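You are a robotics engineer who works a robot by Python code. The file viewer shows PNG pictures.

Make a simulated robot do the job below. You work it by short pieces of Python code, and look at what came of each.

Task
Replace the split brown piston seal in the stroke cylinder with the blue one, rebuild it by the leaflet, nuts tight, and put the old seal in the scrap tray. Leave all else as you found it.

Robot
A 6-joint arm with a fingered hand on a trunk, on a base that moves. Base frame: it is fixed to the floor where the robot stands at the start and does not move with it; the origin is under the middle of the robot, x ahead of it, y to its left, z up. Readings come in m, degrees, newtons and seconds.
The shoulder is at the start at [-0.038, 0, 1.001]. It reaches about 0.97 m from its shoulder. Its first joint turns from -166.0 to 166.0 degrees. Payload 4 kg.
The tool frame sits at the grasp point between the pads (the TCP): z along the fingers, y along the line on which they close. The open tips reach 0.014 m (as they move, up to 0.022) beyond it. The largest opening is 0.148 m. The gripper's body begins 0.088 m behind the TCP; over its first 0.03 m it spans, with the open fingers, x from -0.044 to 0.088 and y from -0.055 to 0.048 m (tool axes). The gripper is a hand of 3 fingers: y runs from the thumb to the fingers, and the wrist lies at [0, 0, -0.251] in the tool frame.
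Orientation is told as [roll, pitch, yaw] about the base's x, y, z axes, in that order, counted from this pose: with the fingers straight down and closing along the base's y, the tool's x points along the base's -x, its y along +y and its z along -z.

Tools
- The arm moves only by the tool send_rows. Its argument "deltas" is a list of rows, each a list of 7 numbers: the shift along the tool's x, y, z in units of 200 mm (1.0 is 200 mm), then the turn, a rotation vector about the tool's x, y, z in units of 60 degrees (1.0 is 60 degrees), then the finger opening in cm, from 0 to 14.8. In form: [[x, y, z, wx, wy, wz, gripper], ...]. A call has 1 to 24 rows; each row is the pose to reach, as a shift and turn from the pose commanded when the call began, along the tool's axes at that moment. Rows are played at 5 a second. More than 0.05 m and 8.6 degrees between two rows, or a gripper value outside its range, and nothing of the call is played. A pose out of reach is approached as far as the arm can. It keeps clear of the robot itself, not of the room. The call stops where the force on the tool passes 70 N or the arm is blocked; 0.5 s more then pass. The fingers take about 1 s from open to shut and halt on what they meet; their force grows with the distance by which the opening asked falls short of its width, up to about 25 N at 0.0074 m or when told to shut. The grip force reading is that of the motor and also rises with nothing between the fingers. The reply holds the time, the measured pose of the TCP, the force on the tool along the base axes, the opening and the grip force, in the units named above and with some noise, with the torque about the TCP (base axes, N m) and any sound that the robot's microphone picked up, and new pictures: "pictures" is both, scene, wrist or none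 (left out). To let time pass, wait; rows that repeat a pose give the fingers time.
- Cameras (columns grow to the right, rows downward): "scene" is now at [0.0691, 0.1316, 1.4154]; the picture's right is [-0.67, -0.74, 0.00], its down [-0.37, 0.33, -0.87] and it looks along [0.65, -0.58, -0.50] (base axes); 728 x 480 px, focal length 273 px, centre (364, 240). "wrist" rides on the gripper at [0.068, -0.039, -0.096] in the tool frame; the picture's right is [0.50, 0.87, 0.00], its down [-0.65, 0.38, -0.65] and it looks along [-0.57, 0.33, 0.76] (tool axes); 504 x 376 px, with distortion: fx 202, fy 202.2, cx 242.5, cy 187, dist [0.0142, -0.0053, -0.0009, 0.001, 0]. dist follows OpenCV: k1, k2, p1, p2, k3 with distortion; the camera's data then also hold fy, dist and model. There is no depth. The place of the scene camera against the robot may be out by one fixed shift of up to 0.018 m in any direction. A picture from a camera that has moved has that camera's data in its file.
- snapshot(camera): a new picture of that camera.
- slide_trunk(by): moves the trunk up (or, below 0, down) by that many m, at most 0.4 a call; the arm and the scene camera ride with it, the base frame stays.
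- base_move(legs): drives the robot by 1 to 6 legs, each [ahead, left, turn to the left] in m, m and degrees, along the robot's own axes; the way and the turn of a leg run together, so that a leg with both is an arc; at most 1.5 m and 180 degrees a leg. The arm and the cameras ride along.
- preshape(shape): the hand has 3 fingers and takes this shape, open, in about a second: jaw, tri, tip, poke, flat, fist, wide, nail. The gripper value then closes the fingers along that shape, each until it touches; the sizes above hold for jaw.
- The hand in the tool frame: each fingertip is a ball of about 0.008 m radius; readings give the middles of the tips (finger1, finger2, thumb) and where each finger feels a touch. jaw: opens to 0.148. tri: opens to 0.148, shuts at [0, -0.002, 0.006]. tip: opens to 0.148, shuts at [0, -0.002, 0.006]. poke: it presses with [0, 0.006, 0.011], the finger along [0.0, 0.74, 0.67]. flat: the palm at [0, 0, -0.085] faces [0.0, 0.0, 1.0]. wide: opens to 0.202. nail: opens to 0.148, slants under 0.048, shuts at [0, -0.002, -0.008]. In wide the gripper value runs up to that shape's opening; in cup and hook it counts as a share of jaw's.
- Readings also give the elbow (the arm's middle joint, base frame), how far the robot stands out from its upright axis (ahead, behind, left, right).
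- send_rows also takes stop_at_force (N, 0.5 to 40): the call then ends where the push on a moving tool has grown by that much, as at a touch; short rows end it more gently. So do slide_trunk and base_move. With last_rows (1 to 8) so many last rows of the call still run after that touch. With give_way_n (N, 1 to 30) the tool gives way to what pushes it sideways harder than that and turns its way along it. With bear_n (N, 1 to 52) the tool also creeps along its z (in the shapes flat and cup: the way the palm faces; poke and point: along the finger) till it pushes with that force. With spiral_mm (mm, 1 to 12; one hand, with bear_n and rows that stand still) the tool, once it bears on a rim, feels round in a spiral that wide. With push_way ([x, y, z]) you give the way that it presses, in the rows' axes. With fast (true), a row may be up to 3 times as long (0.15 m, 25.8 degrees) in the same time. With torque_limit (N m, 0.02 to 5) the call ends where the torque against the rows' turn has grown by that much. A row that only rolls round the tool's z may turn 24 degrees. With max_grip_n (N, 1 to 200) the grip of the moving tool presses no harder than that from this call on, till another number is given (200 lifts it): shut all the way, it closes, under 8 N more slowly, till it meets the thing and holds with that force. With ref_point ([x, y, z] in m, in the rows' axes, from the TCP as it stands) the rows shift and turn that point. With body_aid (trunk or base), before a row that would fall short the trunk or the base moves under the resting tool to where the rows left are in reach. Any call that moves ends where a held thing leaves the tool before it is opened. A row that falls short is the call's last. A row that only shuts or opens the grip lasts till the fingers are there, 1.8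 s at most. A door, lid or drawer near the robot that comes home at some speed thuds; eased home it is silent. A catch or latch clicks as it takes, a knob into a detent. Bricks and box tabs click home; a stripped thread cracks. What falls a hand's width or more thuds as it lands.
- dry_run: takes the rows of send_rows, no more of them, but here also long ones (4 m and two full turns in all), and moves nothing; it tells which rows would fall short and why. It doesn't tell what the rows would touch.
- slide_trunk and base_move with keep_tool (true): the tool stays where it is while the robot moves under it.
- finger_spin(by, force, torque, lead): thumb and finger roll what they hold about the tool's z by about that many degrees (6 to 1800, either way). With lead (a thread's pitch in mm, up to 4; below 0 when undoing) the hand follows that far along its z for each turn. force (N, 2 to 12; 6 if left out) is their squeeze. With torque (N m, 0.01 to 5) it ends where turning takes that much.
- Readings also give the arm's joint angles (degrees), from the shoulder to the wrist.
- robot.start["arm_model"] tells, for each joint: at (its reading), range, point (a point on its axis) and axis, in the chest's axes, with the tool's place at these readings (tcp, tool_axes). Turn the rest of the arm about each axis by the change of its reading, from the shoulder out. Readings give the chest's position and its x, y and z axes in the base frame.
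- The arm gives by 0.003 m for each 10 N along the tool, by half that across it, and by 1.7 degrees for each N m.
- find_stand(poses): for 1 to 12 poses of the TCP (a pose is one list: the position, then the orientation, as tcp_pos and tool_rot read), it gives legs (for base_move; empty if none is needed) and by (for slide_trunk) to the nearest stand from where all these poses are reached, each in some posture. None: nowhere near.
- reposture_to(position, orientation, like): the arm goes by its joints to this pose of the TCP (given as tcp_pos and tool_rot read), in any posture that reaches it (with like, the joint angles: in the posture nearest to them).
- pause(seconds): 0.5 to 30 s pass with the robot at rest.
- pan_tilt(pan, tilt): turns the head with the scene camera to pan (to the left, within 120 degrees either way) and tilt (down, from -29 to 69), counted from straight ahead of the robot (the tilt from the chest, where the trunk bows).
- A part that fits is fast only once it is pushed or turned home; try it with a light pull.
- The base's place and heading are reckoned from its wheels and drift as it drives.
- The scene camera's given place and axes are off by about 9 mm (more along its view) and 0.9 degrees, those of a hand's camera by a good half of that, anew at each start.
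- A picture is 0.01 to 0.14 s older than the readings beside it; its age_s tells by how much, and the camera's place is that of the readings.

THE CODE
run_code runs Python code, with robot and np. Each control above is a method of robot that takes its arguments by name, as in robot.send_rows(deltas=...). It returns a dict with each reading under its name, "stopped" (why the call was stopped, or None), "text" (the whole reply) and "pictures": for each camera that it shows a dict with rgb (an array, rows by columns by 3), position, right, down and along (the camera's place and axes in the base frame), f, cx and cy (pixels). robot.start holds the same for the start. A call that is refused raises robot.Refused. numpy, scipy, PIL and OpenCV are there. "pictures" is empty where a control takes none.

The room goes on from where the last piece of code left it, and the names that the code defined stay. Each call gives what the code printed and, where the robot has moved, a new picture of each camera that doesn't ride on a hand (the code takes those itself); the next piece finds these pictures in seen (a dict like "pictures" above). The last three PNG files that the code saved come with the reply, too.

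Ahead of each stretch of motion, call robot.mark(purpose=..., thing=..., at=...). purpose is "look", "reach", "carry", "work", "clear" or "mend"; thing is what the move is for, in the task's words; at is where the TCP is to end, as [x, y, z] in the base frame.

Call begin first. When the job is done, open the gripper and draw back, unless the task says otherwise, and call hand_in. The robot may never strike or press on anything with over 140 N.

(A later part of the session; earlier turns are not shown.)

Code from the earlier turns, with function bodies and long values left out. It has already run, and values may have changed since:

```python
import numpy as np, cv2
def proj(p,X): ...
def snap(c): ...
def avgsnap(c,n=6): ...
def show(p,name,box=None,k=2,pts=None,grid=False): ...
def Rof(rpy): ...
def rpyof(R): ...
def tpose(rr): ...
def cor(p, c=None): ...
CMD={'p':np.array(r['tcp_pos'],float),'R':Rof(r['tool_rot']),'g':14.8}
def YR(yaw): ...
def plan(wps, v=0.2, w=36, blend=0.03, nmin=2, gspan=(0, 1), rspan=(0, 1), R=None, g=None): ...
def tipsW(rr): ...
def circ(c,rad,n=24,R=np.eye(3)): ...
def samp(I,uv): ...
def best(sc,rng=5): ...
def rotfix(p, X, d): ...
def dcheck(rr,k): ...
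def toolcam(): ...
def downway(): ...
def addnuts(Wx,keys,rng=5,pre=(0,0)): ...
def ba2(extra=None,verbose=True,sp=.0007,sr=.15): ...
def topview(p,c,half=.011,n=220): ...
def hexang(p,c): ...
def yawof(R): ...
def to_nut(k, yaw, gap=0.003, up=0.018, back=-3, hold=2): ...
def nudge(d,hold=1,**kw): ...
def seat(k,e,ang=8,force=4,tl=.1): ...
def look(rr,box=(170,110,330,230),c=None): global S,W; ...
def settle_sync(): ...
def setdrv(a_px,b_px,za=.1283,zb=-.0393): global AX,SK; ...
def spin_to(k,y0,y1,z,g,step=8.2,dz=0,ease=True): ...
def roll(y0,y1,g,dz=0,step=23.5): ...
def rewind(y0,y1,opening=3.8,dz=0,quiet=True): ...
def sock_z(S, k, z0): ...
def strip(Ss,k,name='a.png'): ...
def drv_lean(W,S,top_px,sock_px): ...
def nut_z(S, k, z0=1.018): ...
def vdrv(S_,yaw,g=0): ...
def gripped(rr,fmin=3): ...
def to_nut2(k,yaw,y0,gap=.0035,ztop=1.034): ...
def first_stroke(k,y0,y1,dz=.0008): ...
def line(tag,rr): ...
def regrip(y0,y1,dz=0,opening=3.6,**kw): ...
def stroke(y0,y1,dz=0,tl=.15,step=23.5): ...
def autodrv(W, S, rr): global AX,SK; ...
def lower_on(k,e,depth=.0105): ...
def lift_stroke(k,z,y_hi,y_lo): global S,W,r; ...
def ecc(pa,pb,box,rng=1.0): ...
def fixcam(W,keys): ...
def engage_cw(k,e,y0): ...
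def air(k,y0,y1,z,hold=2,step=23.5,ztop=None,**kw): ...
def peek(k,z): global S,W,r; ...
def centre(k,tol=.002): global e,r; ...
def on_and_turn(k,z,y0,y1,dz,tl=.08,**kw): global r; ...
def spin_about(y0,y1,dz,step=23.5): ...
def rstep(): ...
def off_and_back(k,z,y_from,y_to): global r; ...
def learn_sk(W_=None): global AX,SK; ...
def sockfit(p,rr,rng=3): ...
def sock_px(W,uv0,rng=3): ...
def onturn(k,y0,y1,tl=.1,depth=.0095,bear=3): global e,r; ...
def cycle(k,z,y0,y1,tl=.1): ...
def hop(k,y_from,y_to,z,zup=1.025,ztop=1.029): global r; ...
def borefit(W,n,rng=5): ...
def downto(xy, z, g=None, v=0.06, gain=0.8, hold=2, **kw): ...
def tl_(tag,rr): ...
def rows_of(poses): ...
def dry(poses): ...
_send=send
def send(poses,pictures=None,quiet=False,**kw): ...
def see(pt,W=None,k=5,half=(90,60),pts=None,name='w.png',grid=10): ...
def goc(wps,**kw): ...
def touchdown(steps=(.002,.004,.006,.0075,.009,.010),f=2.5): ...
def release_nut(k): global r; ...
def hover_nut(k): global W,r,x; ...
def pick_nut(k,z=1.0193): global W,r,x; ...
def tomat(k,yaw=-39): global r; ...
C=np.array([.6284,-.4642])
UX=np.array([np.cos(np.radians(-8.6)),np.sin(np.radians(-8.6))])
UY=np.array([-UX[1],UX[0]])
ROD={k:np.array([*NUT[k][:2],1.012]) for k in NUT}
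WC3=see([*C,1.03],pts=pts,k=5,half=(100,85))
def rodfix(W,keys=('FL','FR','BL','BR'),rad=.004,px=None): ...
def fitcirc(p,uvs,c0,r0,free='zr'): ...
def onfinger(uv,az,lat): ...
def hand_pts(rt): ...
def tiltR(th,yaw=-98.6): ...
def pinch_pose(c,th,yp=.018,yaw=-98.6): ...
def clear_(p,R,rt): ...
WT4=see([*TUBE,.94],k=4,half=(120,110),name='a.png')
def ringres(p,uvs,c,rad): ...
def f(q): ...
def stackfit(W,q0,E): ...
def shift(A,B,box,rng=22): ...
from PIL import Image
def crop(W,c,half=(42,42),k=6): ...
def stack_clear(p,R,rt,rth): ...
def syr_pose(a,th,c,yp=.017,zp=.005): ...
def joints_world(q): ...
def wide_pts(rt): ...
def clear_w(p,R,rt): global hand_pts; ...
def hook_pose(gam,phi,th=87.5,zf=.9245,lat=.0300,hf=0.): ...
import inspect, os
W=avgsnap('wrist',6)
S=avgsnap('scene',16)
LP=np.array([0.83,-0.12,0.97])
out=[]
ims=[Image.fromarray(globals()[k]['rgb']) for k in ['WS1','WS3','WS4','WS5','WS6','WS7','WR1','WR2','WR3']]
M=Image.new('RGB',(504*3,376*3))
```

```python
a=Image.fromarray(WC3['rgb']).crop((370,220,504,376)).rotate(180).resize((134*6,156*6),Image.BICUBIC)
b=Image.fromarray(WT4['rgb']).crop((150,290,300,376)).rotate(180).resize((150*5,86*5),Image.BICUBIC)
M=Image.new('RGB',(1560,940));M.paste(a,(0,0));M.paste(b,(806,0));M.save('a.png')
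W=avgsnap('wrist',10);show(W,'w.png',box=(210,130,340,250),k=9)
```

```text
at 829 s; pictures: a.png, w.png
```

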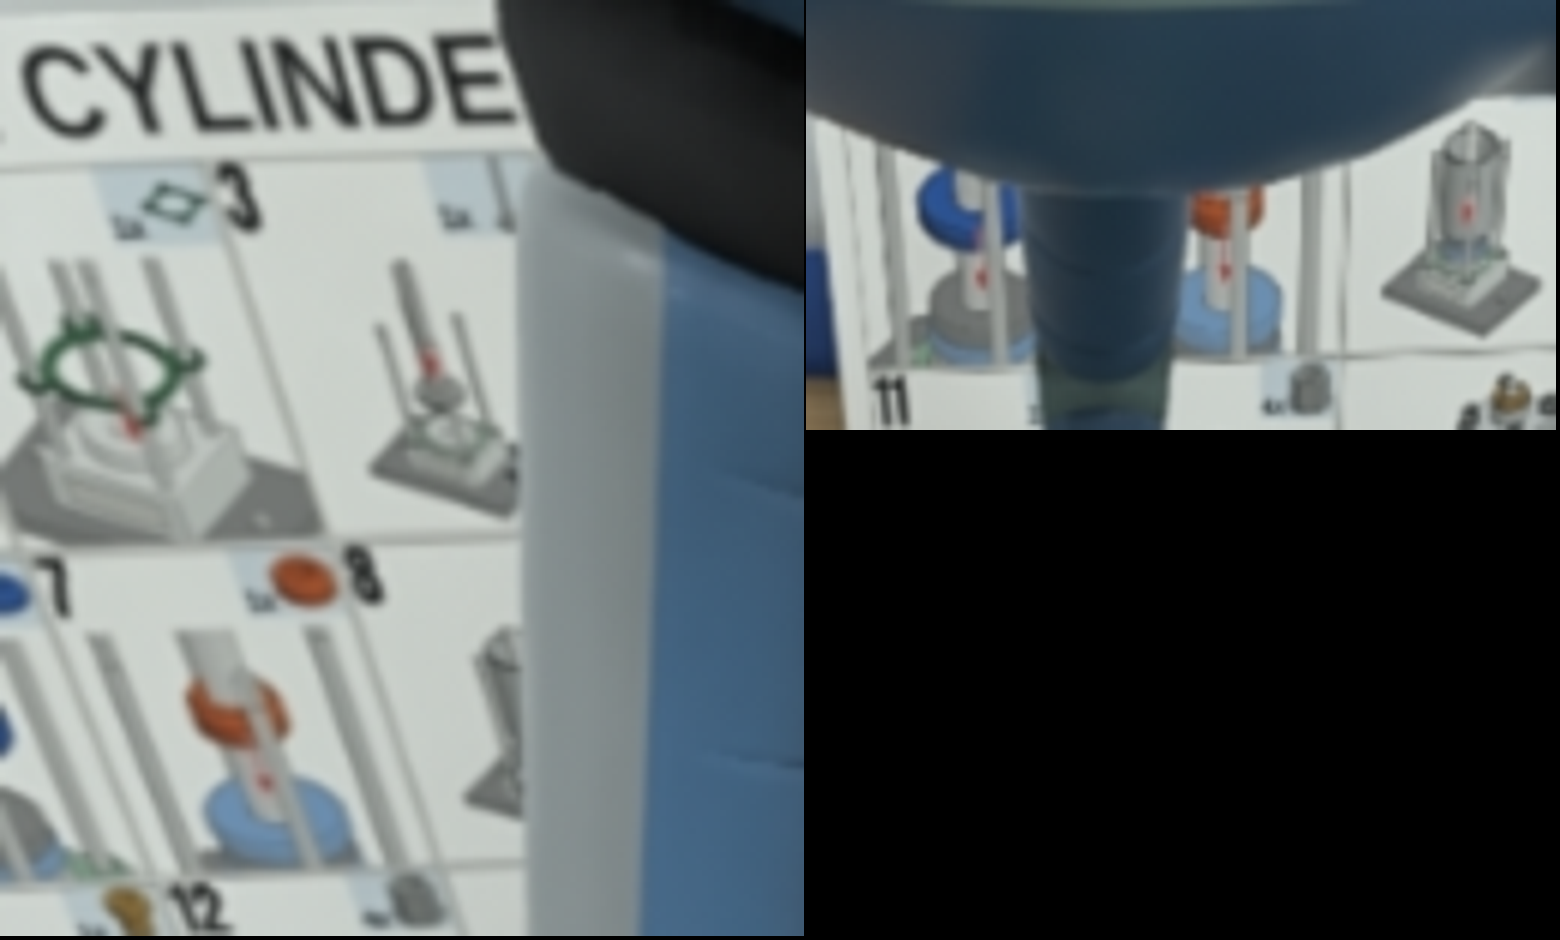

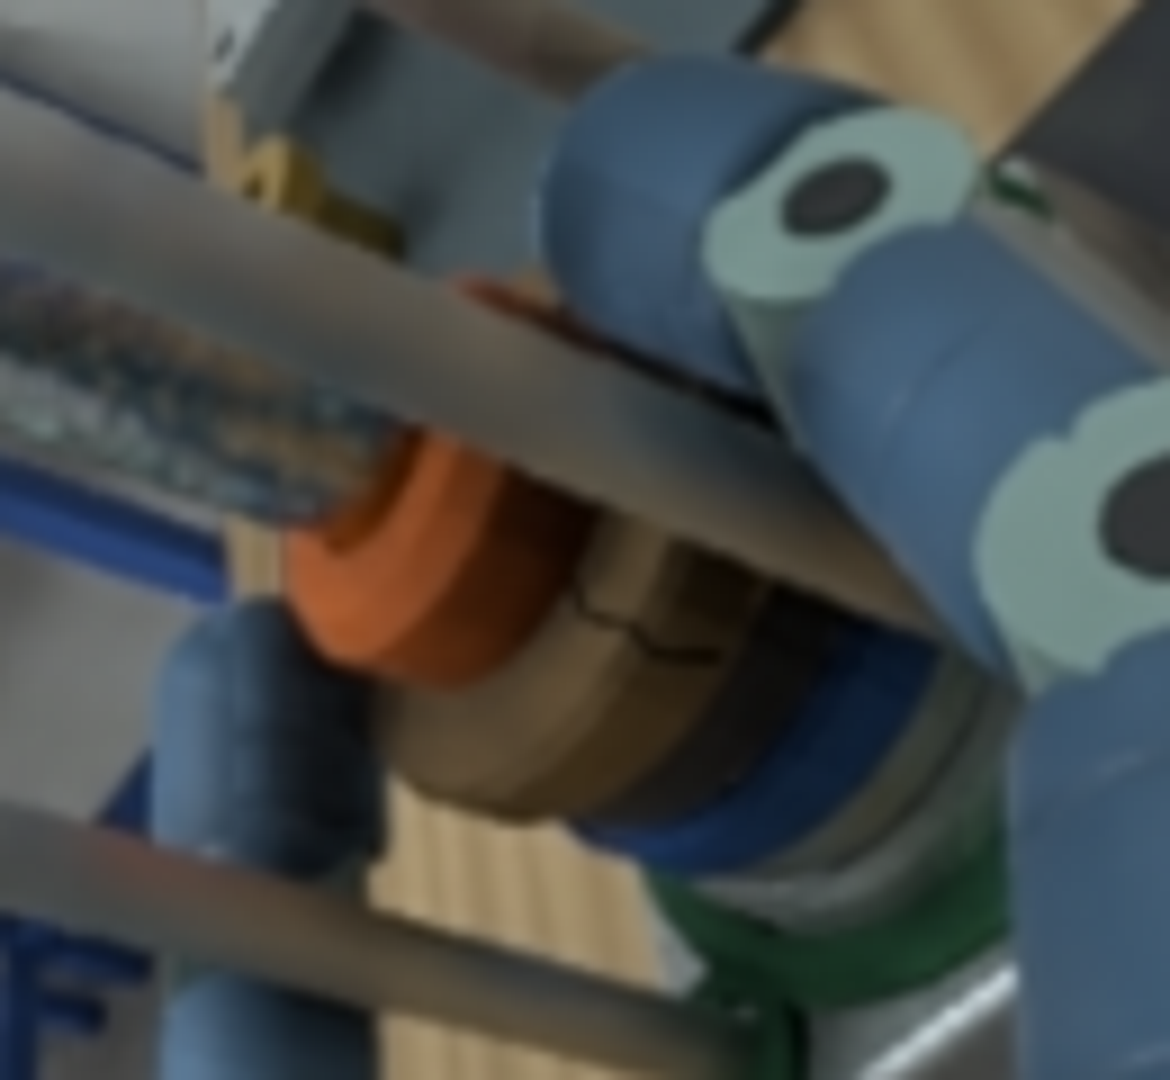

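```python
robot.mark(purpose='mend',thing='red ring',at=list(np.round(CMD['p']+[0,0,.016],4)))
p0=CMD['p'].copy();R0=CMD['R'].copy()
r=send([(p0+[0,0,dz],R0,g) for dz,g in [(.003,7),(.006,11),(.009,14.5),(.016,18),(.016,18)]],quiet=True,pictures='both')
tl_('rel',r)
show(r['pictures']['wrist'],'w.png',k=2);show(r['pictures']['scene'],'s.png',box=(370,140,560,270),k=6)
for gam in (15,18,20,22,25):
    p,R,rf,rt,tt=hook_pose(gam,-15);print(gam,np.round(p,4),round(rf,4),round(rt,4),np.round(tt,4),clear_w(p,R,rf))
```

```text
rel None p [0.627, -0.4716, 0.9674] yaw 171.5 F [-0.4, 0.1, -0.2] w 0.1657 gf 0.1 
  tips [[0.0839, 0.047, -0.0043], [-0.0836, 0.0484, -0.0033], [-0.0003, -0.1054, -0.0098]] 
  touch None []
15 [ 0.6416 -0.4786  0.9728] 0.0677 0.0691 [ 0.6304 -0.4596  1.039 ] {'FL': (26.8, 'f2dist'), 'FR': (-9.5, 'f2mid'), 'BR': (1.3, 'f1dist'), 'BL': (15.3, 'thdist'), 'piston': (-8.7, 'f2dist'), 'block': (29.6, 'f2mid'), 'plate': (54.5, 'f2prox')}
18 [ 0.6408 -0.4793  0.9728] 0.0677 0.0691 [ 0.6306 -0.4597  1.039 ] {'FL': (26.0, 'f2dist'), 'FR': (-9.9, 'f2mid'), 'BR': (-0.6, 'f1dist'), 'BL': (16.3, 'thdist'), 'piston': (-8.7, 'f2dist'), 'block': (29.4, 'f2mid'), 'plate': (54.5, 'f2prox')}
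20 [ 0.6403 -0.4797  0.9728] 0.0677 0.0691 [ 0.6308 -0.4598  1.039 ] {'FL': (25.3, 'f2dist'), 'FR': (-9.6, 'f2mid'), 'BR': (-1.9, 'f1dist'), 'BL': (16.9, 'thdist'), 'piston': (-8.7, 'f2dist'), 'block': (29.2, 'f2mid'), 'plate': (54.5, 'f2prox')}
22 [ 0.6398 -0.4801  0.9728] 0.0677 0.0691 [ 0.6309 -0.4599  1.039 ] {'FL': (24.6, 'f2dist'), 'FR': (-9.7, 'f2mid'), 'BR': (-3.2, 'f1dist'), 'BL': (17.5, 'thdist'), 'piston': (-8.7, 'f2dist'), 'block': (29.1, 'f2mid'), 'plate': (54.5, 'f2prox')}
25 [ 0.6389 -0.4807  0.9728] 0.0677 0.0691 [ 0.6312 -0.46    1.039 ] {'FL': (23.5, 'f2mid'), 'FR': (-9.8, 'f2mid'), 'BR': (-5.1, 'f1dist'), 'BL': (18.5, 'f2dist'), 'piston': (-8.7, 'f2dist'), 'block': (29.0, 'f2mid'), 'plate': (54.5, 'f2prox')}
at 831 s; pictures: scene, w.png, s.png
```

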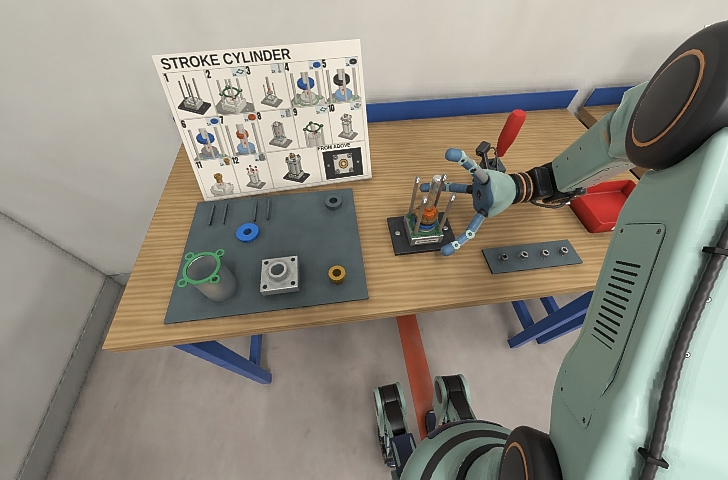

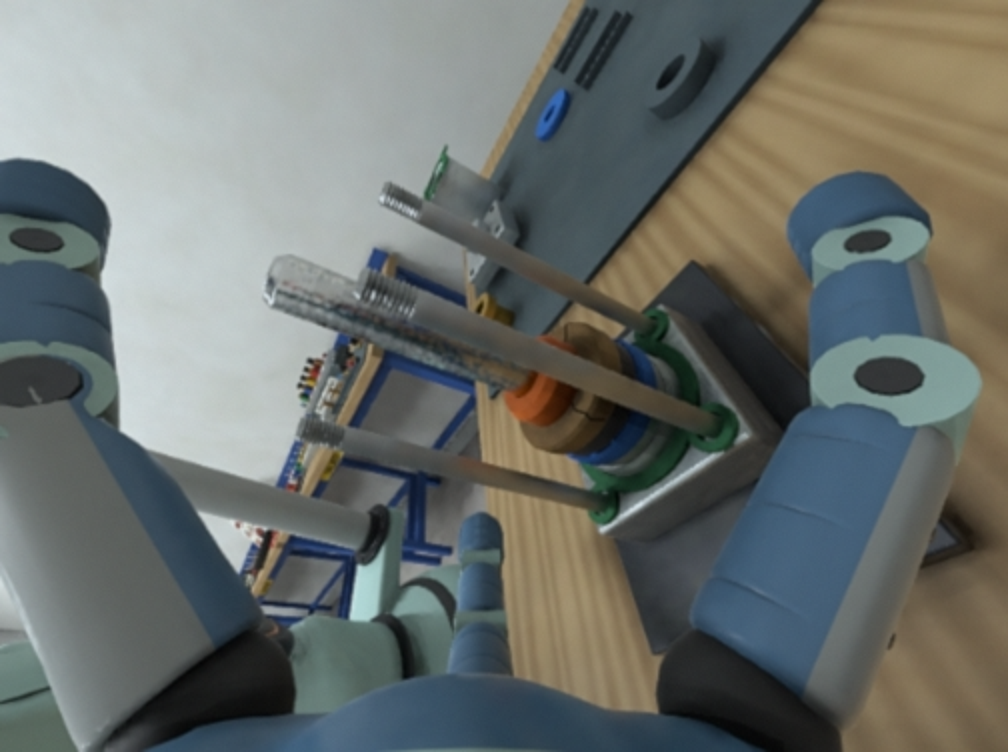

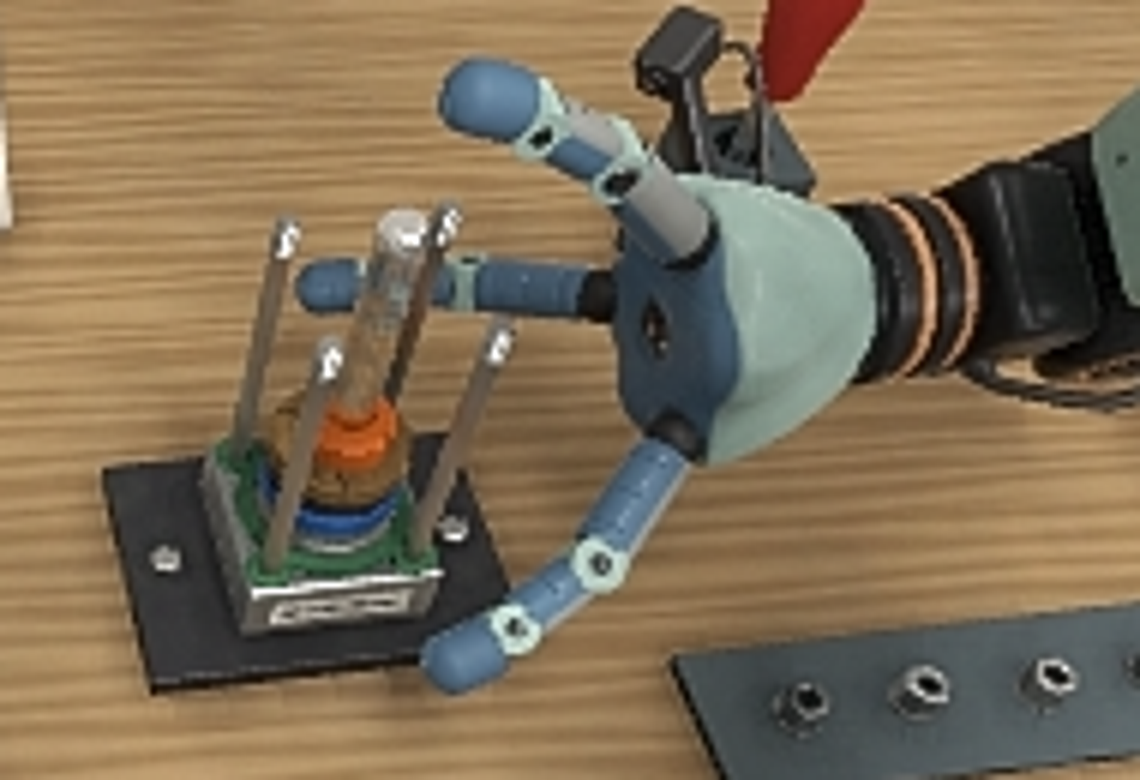

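```python
for gam in (15,18,20,22,25):
    p,R,rf,rt,tt=hook_pose(gam,-15);print(gam,np.round(p,4),clear_w(p,R,rf*1e3))
W=avgsnap('wrist',8);S=avgsnap('scene',8)
show(W,'w.png',box=(230,130,400,280),k=7)
```

```text
15 [ 0.6416 -0.4786  0.9728] {'FL': (7.0, 'f2dist'), 'FR': (-1.5, 'f2mid'), 'BR': (30.3, 'thmid'), 'BL': (30.4, 'thdist'), 'piston': (-2.8, 'thdist'), 'block': (16.3, 'f2mid'), 'plate': (42.2, 'f2mid')}
18 [ 0.6408 -0.4793  0.9728] {'FL': (5.4, 'f2dist'), 'FR': (-0.0, 'f2mid'), 'BR': (31.2, 'thdist'), 'BL': (30.3, 'thdist'), 'piston': (-2.8, 'thdist'), 'block': (16.4, 'f2dist'), 'plate': (42.2, 'f2mid')}
20 [ 0.6403 -0.4797  0.9728] {'FL': (4.4, 'f2dist'), 'FR': (1.0, 'f2mid'), 'BR': (31.5, 'thdist'), 'BL': (30.3, 'thdist'), 'piston': (-2.8, 'thdist'), 'block': (16.5, 'f2dist'), 'plate': (42.2, 'f2mid')}
22 [ 0.6398 -0.4801  0.9728] {'FL': (3.3, 'f2dist'), 'FR': (2.0, 'f2mid'), 'BR': (31.8, 'thdist'), 'BL': (30.3, 'thdist'), 'piston': (-2.8, 'thdist'), 'block': (16.5, 'f2dist'), 'plate': (42.2, 'f2mid')}
25 [ 0.6389 -0.4807  0.9728] {'FL': (1.8, 'f2dist'), 'FR': (3.6, 'f2mid'), 'BR': (32.2, 'thdist'), 'BL': (30.2, 'thdist'), 'piston': (-2.8, 'thdist'), 'block': (16.5, 'f2dist'), 'plate': (42.2, 'f2mid')}
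at 831 s; pictures: w.png
```

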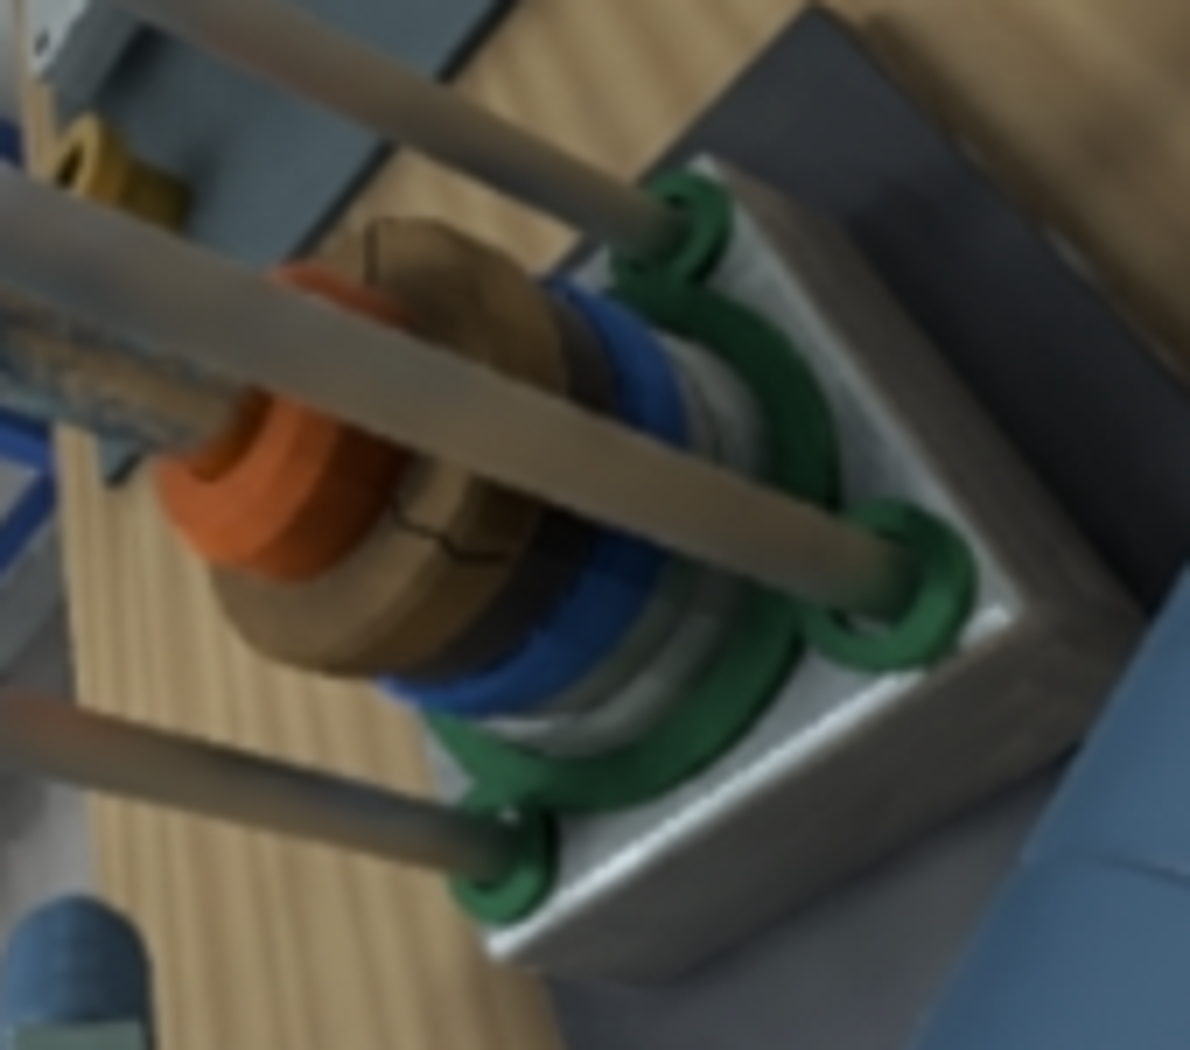

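```python
pH,RH,rf,rt,tt=hook_pose(21,-15)
ps=plan([pH],v=.05,w=15,R=RH,g=14.2,gspan=(.3,1))
for p,R,g in ps: 
    c=clear_w(p,R,8+g*5);print(np.round(p,4),round(g,1),{k:v[0] for k,v in c.items()})
t=dry(ps);print(t[:200])
assert t.startswith('every row') and min(min(v[0] for v in clear_w(p,R,8+g*5).values()) for p,R,g in ps)>2
robot.mark(purpose='reach',thing='brown seal and red ring',at=list(np.round(pH,4)))
r=send(ps+[ps[-1]],quiet=True,pictures='both',stop_at_force=8);tl_('hook',r)
print(r['joint angles'],np.round(tipsW(r),4))
W=avgsnap('wrist',4);show(W,'w.png',k=3);show(r['pictures']['scene'],'s.png',box=(370,140,560,270),k=6)
```

```text
[ 0.6282 -0.4704  0.9675] 18.0 {'FL': 54.9, 'FR': 34.9, 'BR': 35.2, 'BL': 54.7, 'piston': 21.4, 'block': 38.8, 'plate': 37.1}
[ 0.6289 -0.4709  0.9678] 18.0 {'FL': 55.1, 'FR': 34.1, 'BR': 36.2, 'BL': 55.4, 'piston': 21.8, 'block': 37.7, 'plate': 36.2}
[ 0.63   -0.4718  0.9683] 18.0 {'FL': 53.2, 'FR': 32.7, 'BR': 37.8, 'BL': 56.3, 'piston': 22.5, 'block': 35.8, 'plate': 34.6}
[ 0.6313 -0.4729  0.9689] 18.0 {'FL': 49.5, 'FR': 30.8, 'BR': 39.6, 'BL': 57.4, 'piston': 23.1, 'block': 33.4, 'plate': 32.8}
[ 0.6327 -0.474   0.9695] 17.5 {'FL': 43.1, 'FR': 27.7, 'BR': 40.5, 'BL': 55.6, 'piston': 21.5, 'block': 30.5, 'plate': 32.3}
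[ 0.634  -0.4751  0.9701] 16.9 {'FL': 36.0, 'FR': 24.1, 'BR': 40.8, 'BL': 53.0, 'piston': 19.3, 'block': 26.2, 'plate': 32.3}
[ 0.6354 -0.4761  0.9707] 16.3 {'FL': 28.9, 'FR': 20.4, 'BR': 40.9, 'BL': 50.2, 'piston': 16.9, 'block': 20.7, 'plate': 32.5}
[ 0.6367 -0.4772  0.9713] 15.7 {'FL': 21.9, 'FR': 16.6, 'BR': 40.8, 'BL': 47.3, 'piston': 14.4, 'block': 15.7, 'plate': 33.0}
[ 0.638  -0.4783  0.9719] 15.1 {'FL': 15.4, 'FR': 12.7, 'BR': 40.3, 'BL': 44.5, 'piston': 11.8, 'block': 11.7, 'plate': 33.7}
[ 0.6392 -0.4792  0.9724] 14.6 {'FL': 10.8, 'FR': 9.3, 'BR': 39.7, 'BL': 42.4, 'piston': 9.6, 'block': 9.8, 'plate': 34.5}
[ 0.6398 -0.4797  0.9727] 14.3 {'FL': 8.3, 'FR': 7.4, 'BR': 39.2, 'BL': 41.2, 'piston': 8.3, 'block': 9.4, 'plate': 35.0}
[ 0.64   -0.4799  0.9728] 14.2 {'FL': 7.5, 'FR': 6.7, 'BR': 39.0, 'BL': 40.7, 'piston': 7.9, 'block': 9.4, 'plate': 35.2}
every row is in reach
fingertips at the last pose, as now bent (base frame): [[0.72, -0.532, 0.947], [0.577, -0.453, 0.904], [0.612, -0.473, 1.078]]
hook None p [0.6416, -0.4808, 0.9711] yaw 151.3 F [-0.4, 0.2, 0.1] w 0.1404 gf 0.1 
  tips [[0.0682, 0.039, 0.0056], [-0.0675, 0.0397, 0.0062], [-0.0003, -0.0787, 0.0063]] 
  touch None []
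[32.7, 26.6, 0.0, 118.7, 81.5, 97.6, 8.8] [[ 0.6018 -0.4138  0.9597]
 [ 0.7201 -0.4788  0.974 ]
 [ 0.6047 -0.5499  0.9616]]
at 834 s; pictures: scene, w.png, s.png
```

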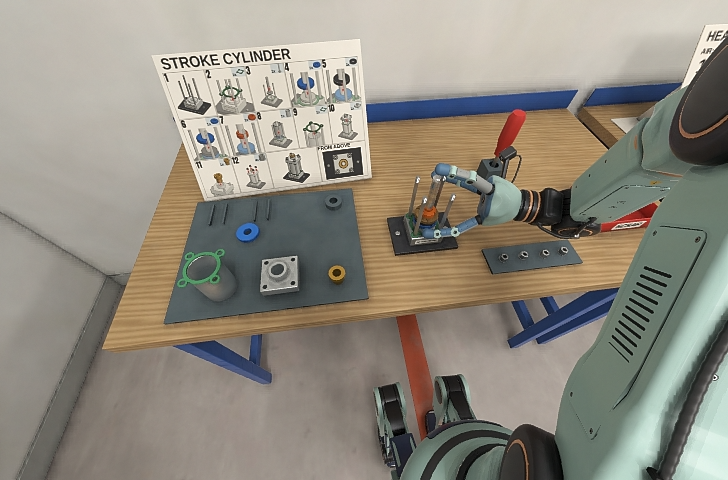

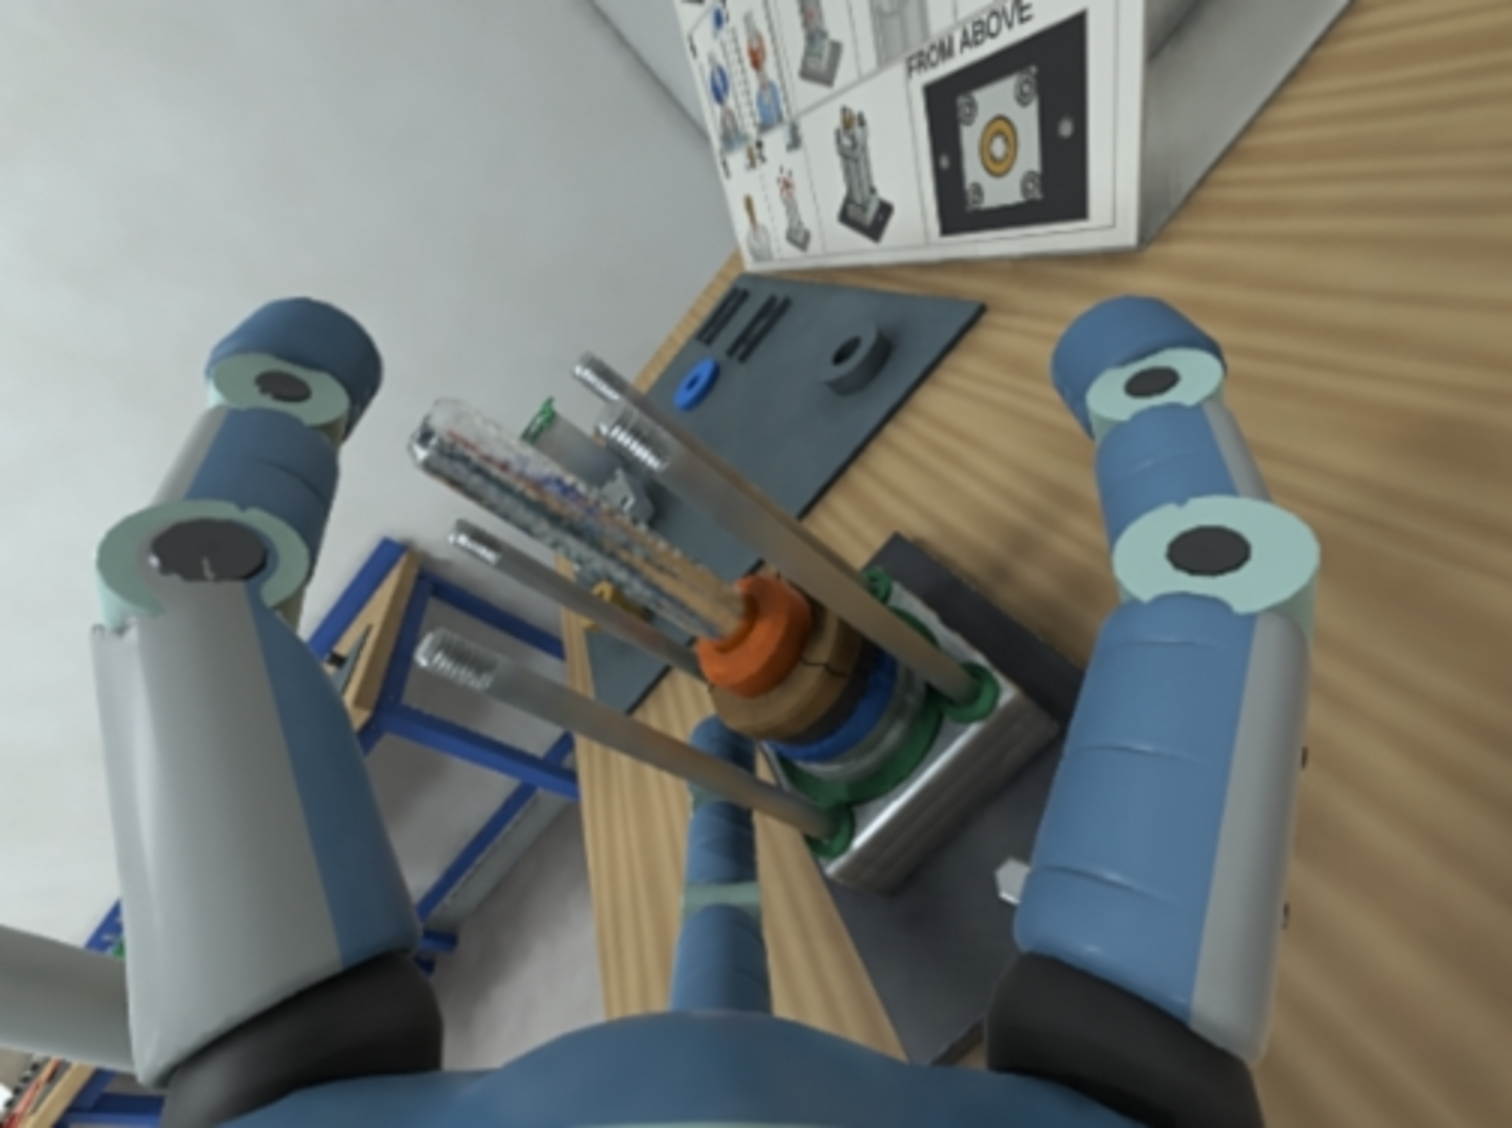

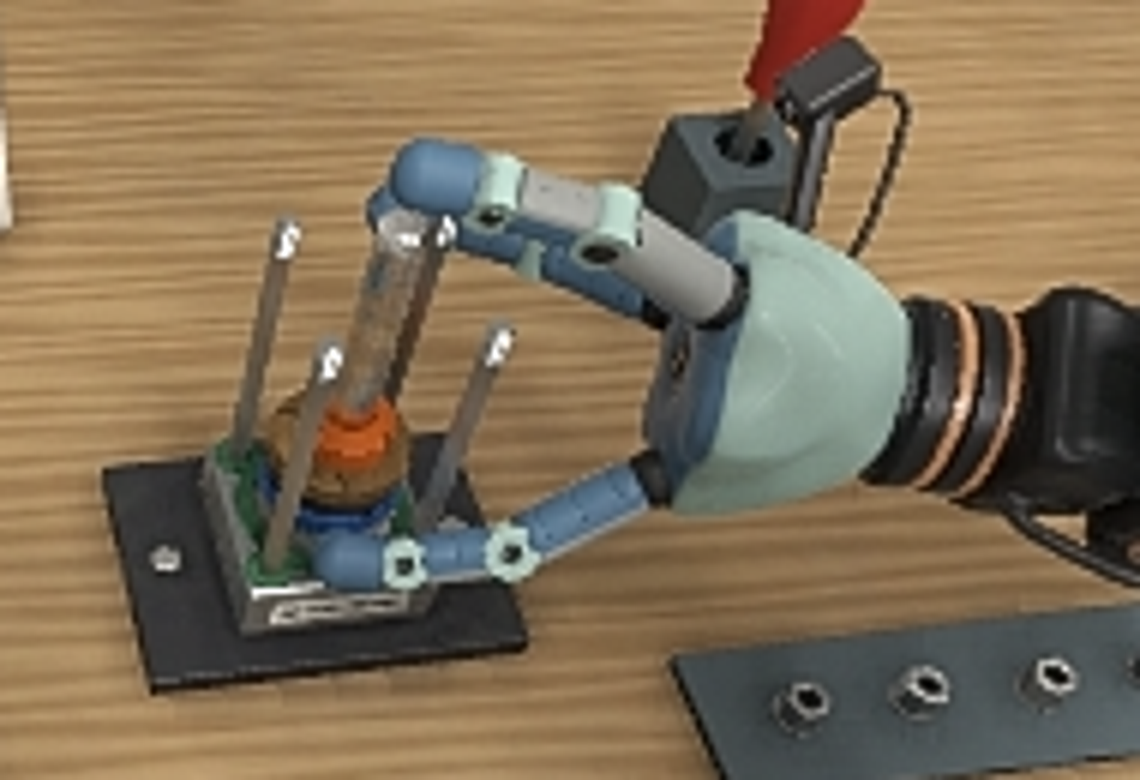

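```python
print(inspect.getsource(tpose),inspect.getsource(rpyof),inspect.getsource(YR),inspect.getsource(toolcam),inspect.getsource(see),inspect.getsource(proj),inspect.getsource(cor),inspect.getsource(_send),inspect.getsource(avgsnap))
print(r['tool_rot'],rpyof(CMD['R']));print(tpose(r));print(CMD)
```

```text
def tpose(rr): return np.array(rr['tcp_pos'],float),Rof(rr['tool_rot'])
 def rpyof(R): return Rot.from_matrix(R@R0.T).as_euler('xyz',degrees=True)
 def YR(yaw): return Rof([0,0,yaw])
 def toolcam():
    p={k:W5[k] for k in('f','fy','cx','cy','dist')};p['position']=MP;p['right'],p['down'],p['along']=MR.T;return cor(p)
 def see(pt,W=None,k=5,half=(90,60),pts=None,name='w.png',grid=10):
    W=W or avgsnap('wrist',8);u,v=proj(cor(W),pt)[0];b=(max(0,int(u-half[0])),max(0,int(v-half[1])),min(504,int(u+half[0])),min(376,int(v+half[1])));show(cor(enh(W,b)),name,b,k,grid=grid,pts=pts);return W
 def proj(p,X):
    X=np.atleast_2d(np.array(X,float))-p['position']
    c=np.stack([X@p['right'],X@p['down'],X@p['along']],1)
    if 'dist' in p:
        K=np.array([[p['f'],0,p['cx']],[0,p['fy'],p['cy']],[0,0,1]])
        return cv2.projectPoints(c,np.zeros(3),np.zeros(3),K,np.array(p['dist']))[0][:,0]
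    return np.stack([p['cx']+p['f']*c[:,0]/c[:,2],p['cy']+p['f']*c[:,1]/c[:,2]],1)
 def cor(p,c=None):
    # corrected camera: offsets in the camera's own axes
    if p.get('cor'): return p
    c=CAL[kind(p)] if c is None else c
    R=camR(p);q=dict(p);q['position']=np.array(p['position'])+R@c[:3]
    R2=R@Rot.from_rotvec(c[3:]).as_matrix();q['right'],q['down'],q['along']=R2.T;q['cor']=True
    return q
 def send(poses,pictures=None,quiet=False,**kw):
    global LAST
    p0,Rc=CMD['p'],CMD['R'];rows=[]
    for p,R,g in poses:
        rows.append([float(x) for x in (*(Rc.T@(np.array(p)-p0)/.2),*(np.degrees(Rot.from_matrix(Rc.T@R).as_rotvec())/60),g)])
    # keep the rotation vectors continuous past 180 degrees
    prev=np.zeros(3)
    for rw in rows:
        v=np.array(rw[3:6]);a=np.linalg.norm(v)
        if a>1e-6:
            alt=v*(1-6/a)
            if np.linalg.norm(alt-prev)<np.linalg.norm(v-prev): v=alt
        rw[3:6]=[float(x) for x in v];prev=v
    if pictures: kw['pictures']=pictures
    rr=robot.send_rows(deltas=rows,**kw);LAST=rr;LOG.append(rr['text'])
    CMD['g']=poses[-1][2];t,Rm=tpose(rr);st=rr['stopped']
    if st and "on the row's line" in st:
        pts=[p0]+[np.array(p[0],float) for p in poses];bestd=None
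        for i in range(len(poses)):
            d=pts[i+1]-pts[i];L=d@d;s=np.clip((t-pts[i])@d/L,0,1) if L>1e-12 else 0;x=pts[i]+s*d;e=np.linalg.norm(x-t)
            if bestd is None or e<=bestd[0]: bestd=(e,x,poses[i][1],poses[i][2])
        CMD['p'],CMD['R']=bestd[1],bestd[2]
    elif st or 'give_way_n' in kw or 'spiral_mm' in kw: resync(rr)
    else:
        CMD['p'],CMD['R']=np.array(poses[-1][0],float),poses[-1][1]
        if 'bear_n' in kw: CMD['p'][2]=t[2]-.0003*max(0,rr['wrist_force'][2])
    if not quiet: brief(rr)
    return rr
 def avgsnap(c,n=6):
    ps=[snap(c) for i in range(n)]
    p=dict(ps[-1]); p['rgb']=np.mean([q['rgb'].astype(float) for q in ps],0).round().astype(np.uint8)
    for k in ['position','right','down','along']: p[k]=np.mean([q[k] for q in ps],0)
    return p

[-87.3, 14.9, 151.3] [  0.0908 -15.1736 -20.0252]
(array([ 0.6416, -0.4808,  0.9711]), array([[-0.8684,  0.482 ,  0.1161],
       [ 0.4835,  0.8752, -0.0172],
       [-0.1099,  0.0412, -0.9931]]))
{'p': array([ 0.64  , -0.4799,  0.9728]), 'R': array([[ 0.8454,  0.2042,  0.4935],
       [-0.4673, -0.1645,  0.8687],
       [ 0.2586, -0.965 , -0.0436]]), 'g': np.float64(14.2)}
at 834 s; pictures: none, as the robot has not moved
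```

```python
R0=np.diag([-1.,1,-1]);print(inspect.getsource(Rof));print(rpyof(CMD['R']),r['tool_rot'],np.round(tipsW(r),4))
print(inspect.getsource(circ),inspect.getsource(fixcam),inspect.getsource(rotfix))
W=avgsnap('wrist',8)
def ring(c,rad,z,n=36): return [[c[0]+rad*np.cos(a),c[1]+rad*np.sin(a),z] for a in np.linspace(0,2*np.pi,n,endpoint=False)]
pts=ring(C,.0237,.9278)+ring(C,.0163,.9436,24)+ring(C,.0237,.911)+ring(C,.006,1.032,12)+[[*ROD[k][:2],1.012] for k in ROD]+[[*ROD[k][:2],.900] for k in ROD]+tipsW(r)
show(cor(W),'w.png',box=(90,90,350,300),k=6,pts=pts)
```

```text
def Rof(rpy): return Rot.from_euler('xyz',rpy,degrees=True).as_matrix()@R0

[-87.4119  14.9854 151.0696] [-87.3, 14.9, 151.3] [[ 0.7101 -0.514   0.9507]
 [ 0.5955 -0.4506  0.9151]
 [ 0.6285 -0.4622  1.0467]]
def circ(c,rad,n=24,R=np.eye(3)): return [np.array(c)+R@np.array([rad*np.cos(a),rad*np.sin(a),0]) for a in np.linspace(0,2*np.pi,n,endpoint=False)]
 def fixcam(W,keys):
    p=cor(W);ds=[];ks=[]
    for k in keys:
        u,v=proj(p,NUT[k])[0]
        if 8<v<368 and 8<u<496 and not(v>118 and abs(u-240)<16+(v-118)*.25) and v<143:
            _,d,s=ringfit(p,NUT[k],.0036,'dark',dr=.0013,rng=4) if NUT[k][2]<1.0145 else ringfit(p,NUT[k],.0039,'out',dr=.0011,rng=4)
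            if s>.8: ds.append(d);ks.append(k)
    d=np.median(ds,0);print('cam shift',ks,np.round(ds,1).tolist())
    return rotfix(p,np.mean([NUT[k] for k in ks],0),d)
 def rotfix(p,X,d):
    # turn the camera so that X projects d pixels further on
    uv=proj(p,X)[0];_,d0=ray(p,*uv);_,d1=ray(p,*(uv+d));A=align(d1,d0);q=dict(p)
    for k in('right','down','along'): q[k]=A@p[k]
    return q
at 834 s; pictures: w.png
```

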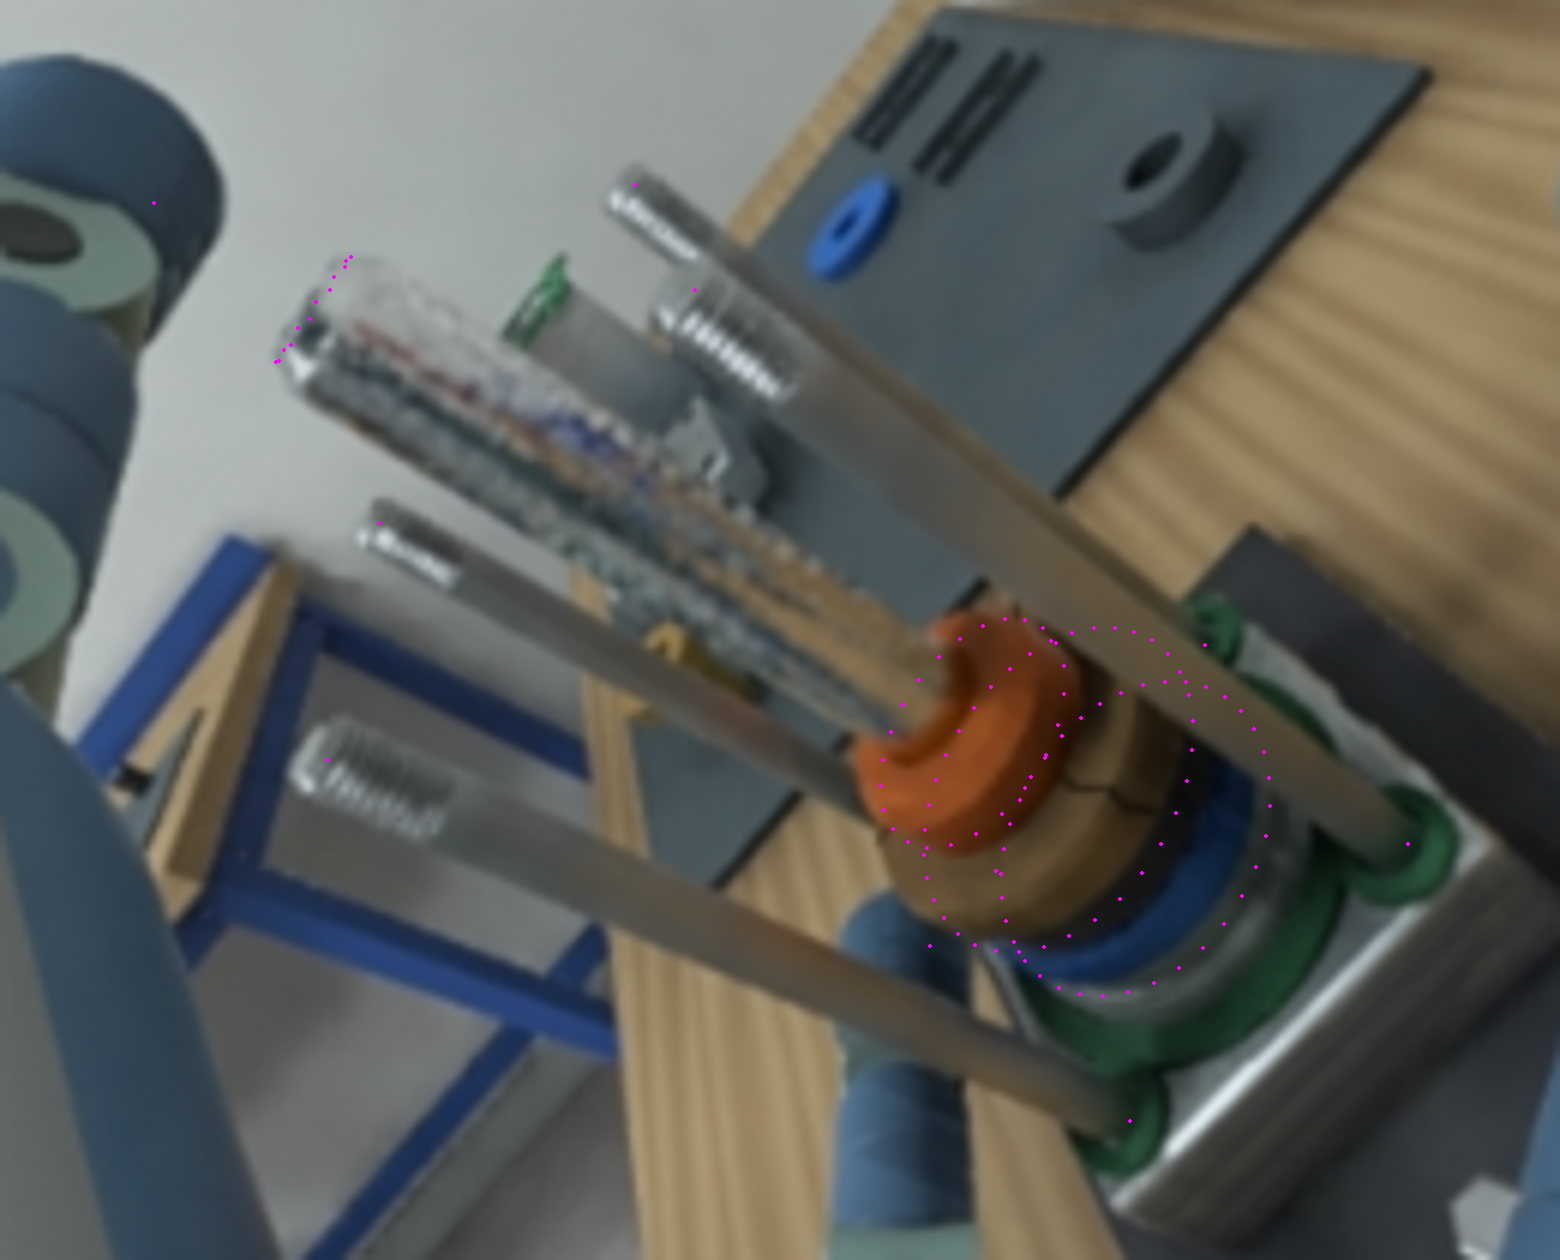

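```python
def rel(rr):
    t,R=tpose(rr);o=[]
    for x in tipsW(rr): o.append((round(np.linalg.norm(x[:2]-C)*1e3,1),round(x[2],4),round(np.degrees(np.arctan2((x[:2]-C)@UY,(x[:2]-C)@UX)))))
    print('  tips rho,z,az',[tuple(map(float,a)) for a in o],' r',[float(round(np.hypot(x[0],x[1])*1e3,1)) for x in rr['fingertips']])
    if rr.get('touch') is not None:
        for x in rr['touch']:
            try:
                X=t+R@np.array(x,float);print('  touch rho,z',round(np.linalg.norm(X[:2]-C)*1e3,1),round(X[2],4))
            except Exception: pass
robot.mark(purpose='work',thing='red ring',at=list(np.round(pH,4)))
pc=CMD['p']+.8*(pH-np.array(r['tcp_pos']))+[0,0,.0008]
r=send([(CMD['p']*.5+pc*.5,RH,14.0),(pc,RH,13.6),(pc,RH,13.0),(pc,RH,12.4),(pc,RH,11.8),(pc,RH,11.4),(pc,RH,11.4)],quiet=True);tl_('touch',r);rel(r)
W=avgsnap('wrist',6);show(cor(W),'w.png',box=(90,90,350,300),k=6,pts=tipsW(r))
```

```text
touch None p [0.6383, -0.4801, 0.9754] yaw 151.3 F [-1.27, 0.32, 2.34] w 0.1159 gf 0.0 
  tips [[0.0557, 0.0326, 0.006], [-0.0577, 0.0336, 0.0066], [-0.0001, -0.0664, 0.0067]] 
  touch [None, [-0.0515, 0.0342, 0.0083], [-0.0021, -0.0597, 0.0056]] []
  tips rho,z,az [(78.7, 0.9579, -24.0), (31.1, 0.9279, 168.0), (0.9, 1.0392, 115.0)]  r [64.5, 66.8, 66.4]
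  touch rho,z 24.8 0.9288
  touch rho,z 1.2 1.0323
at 838 s; pictures: scene, w.png
```

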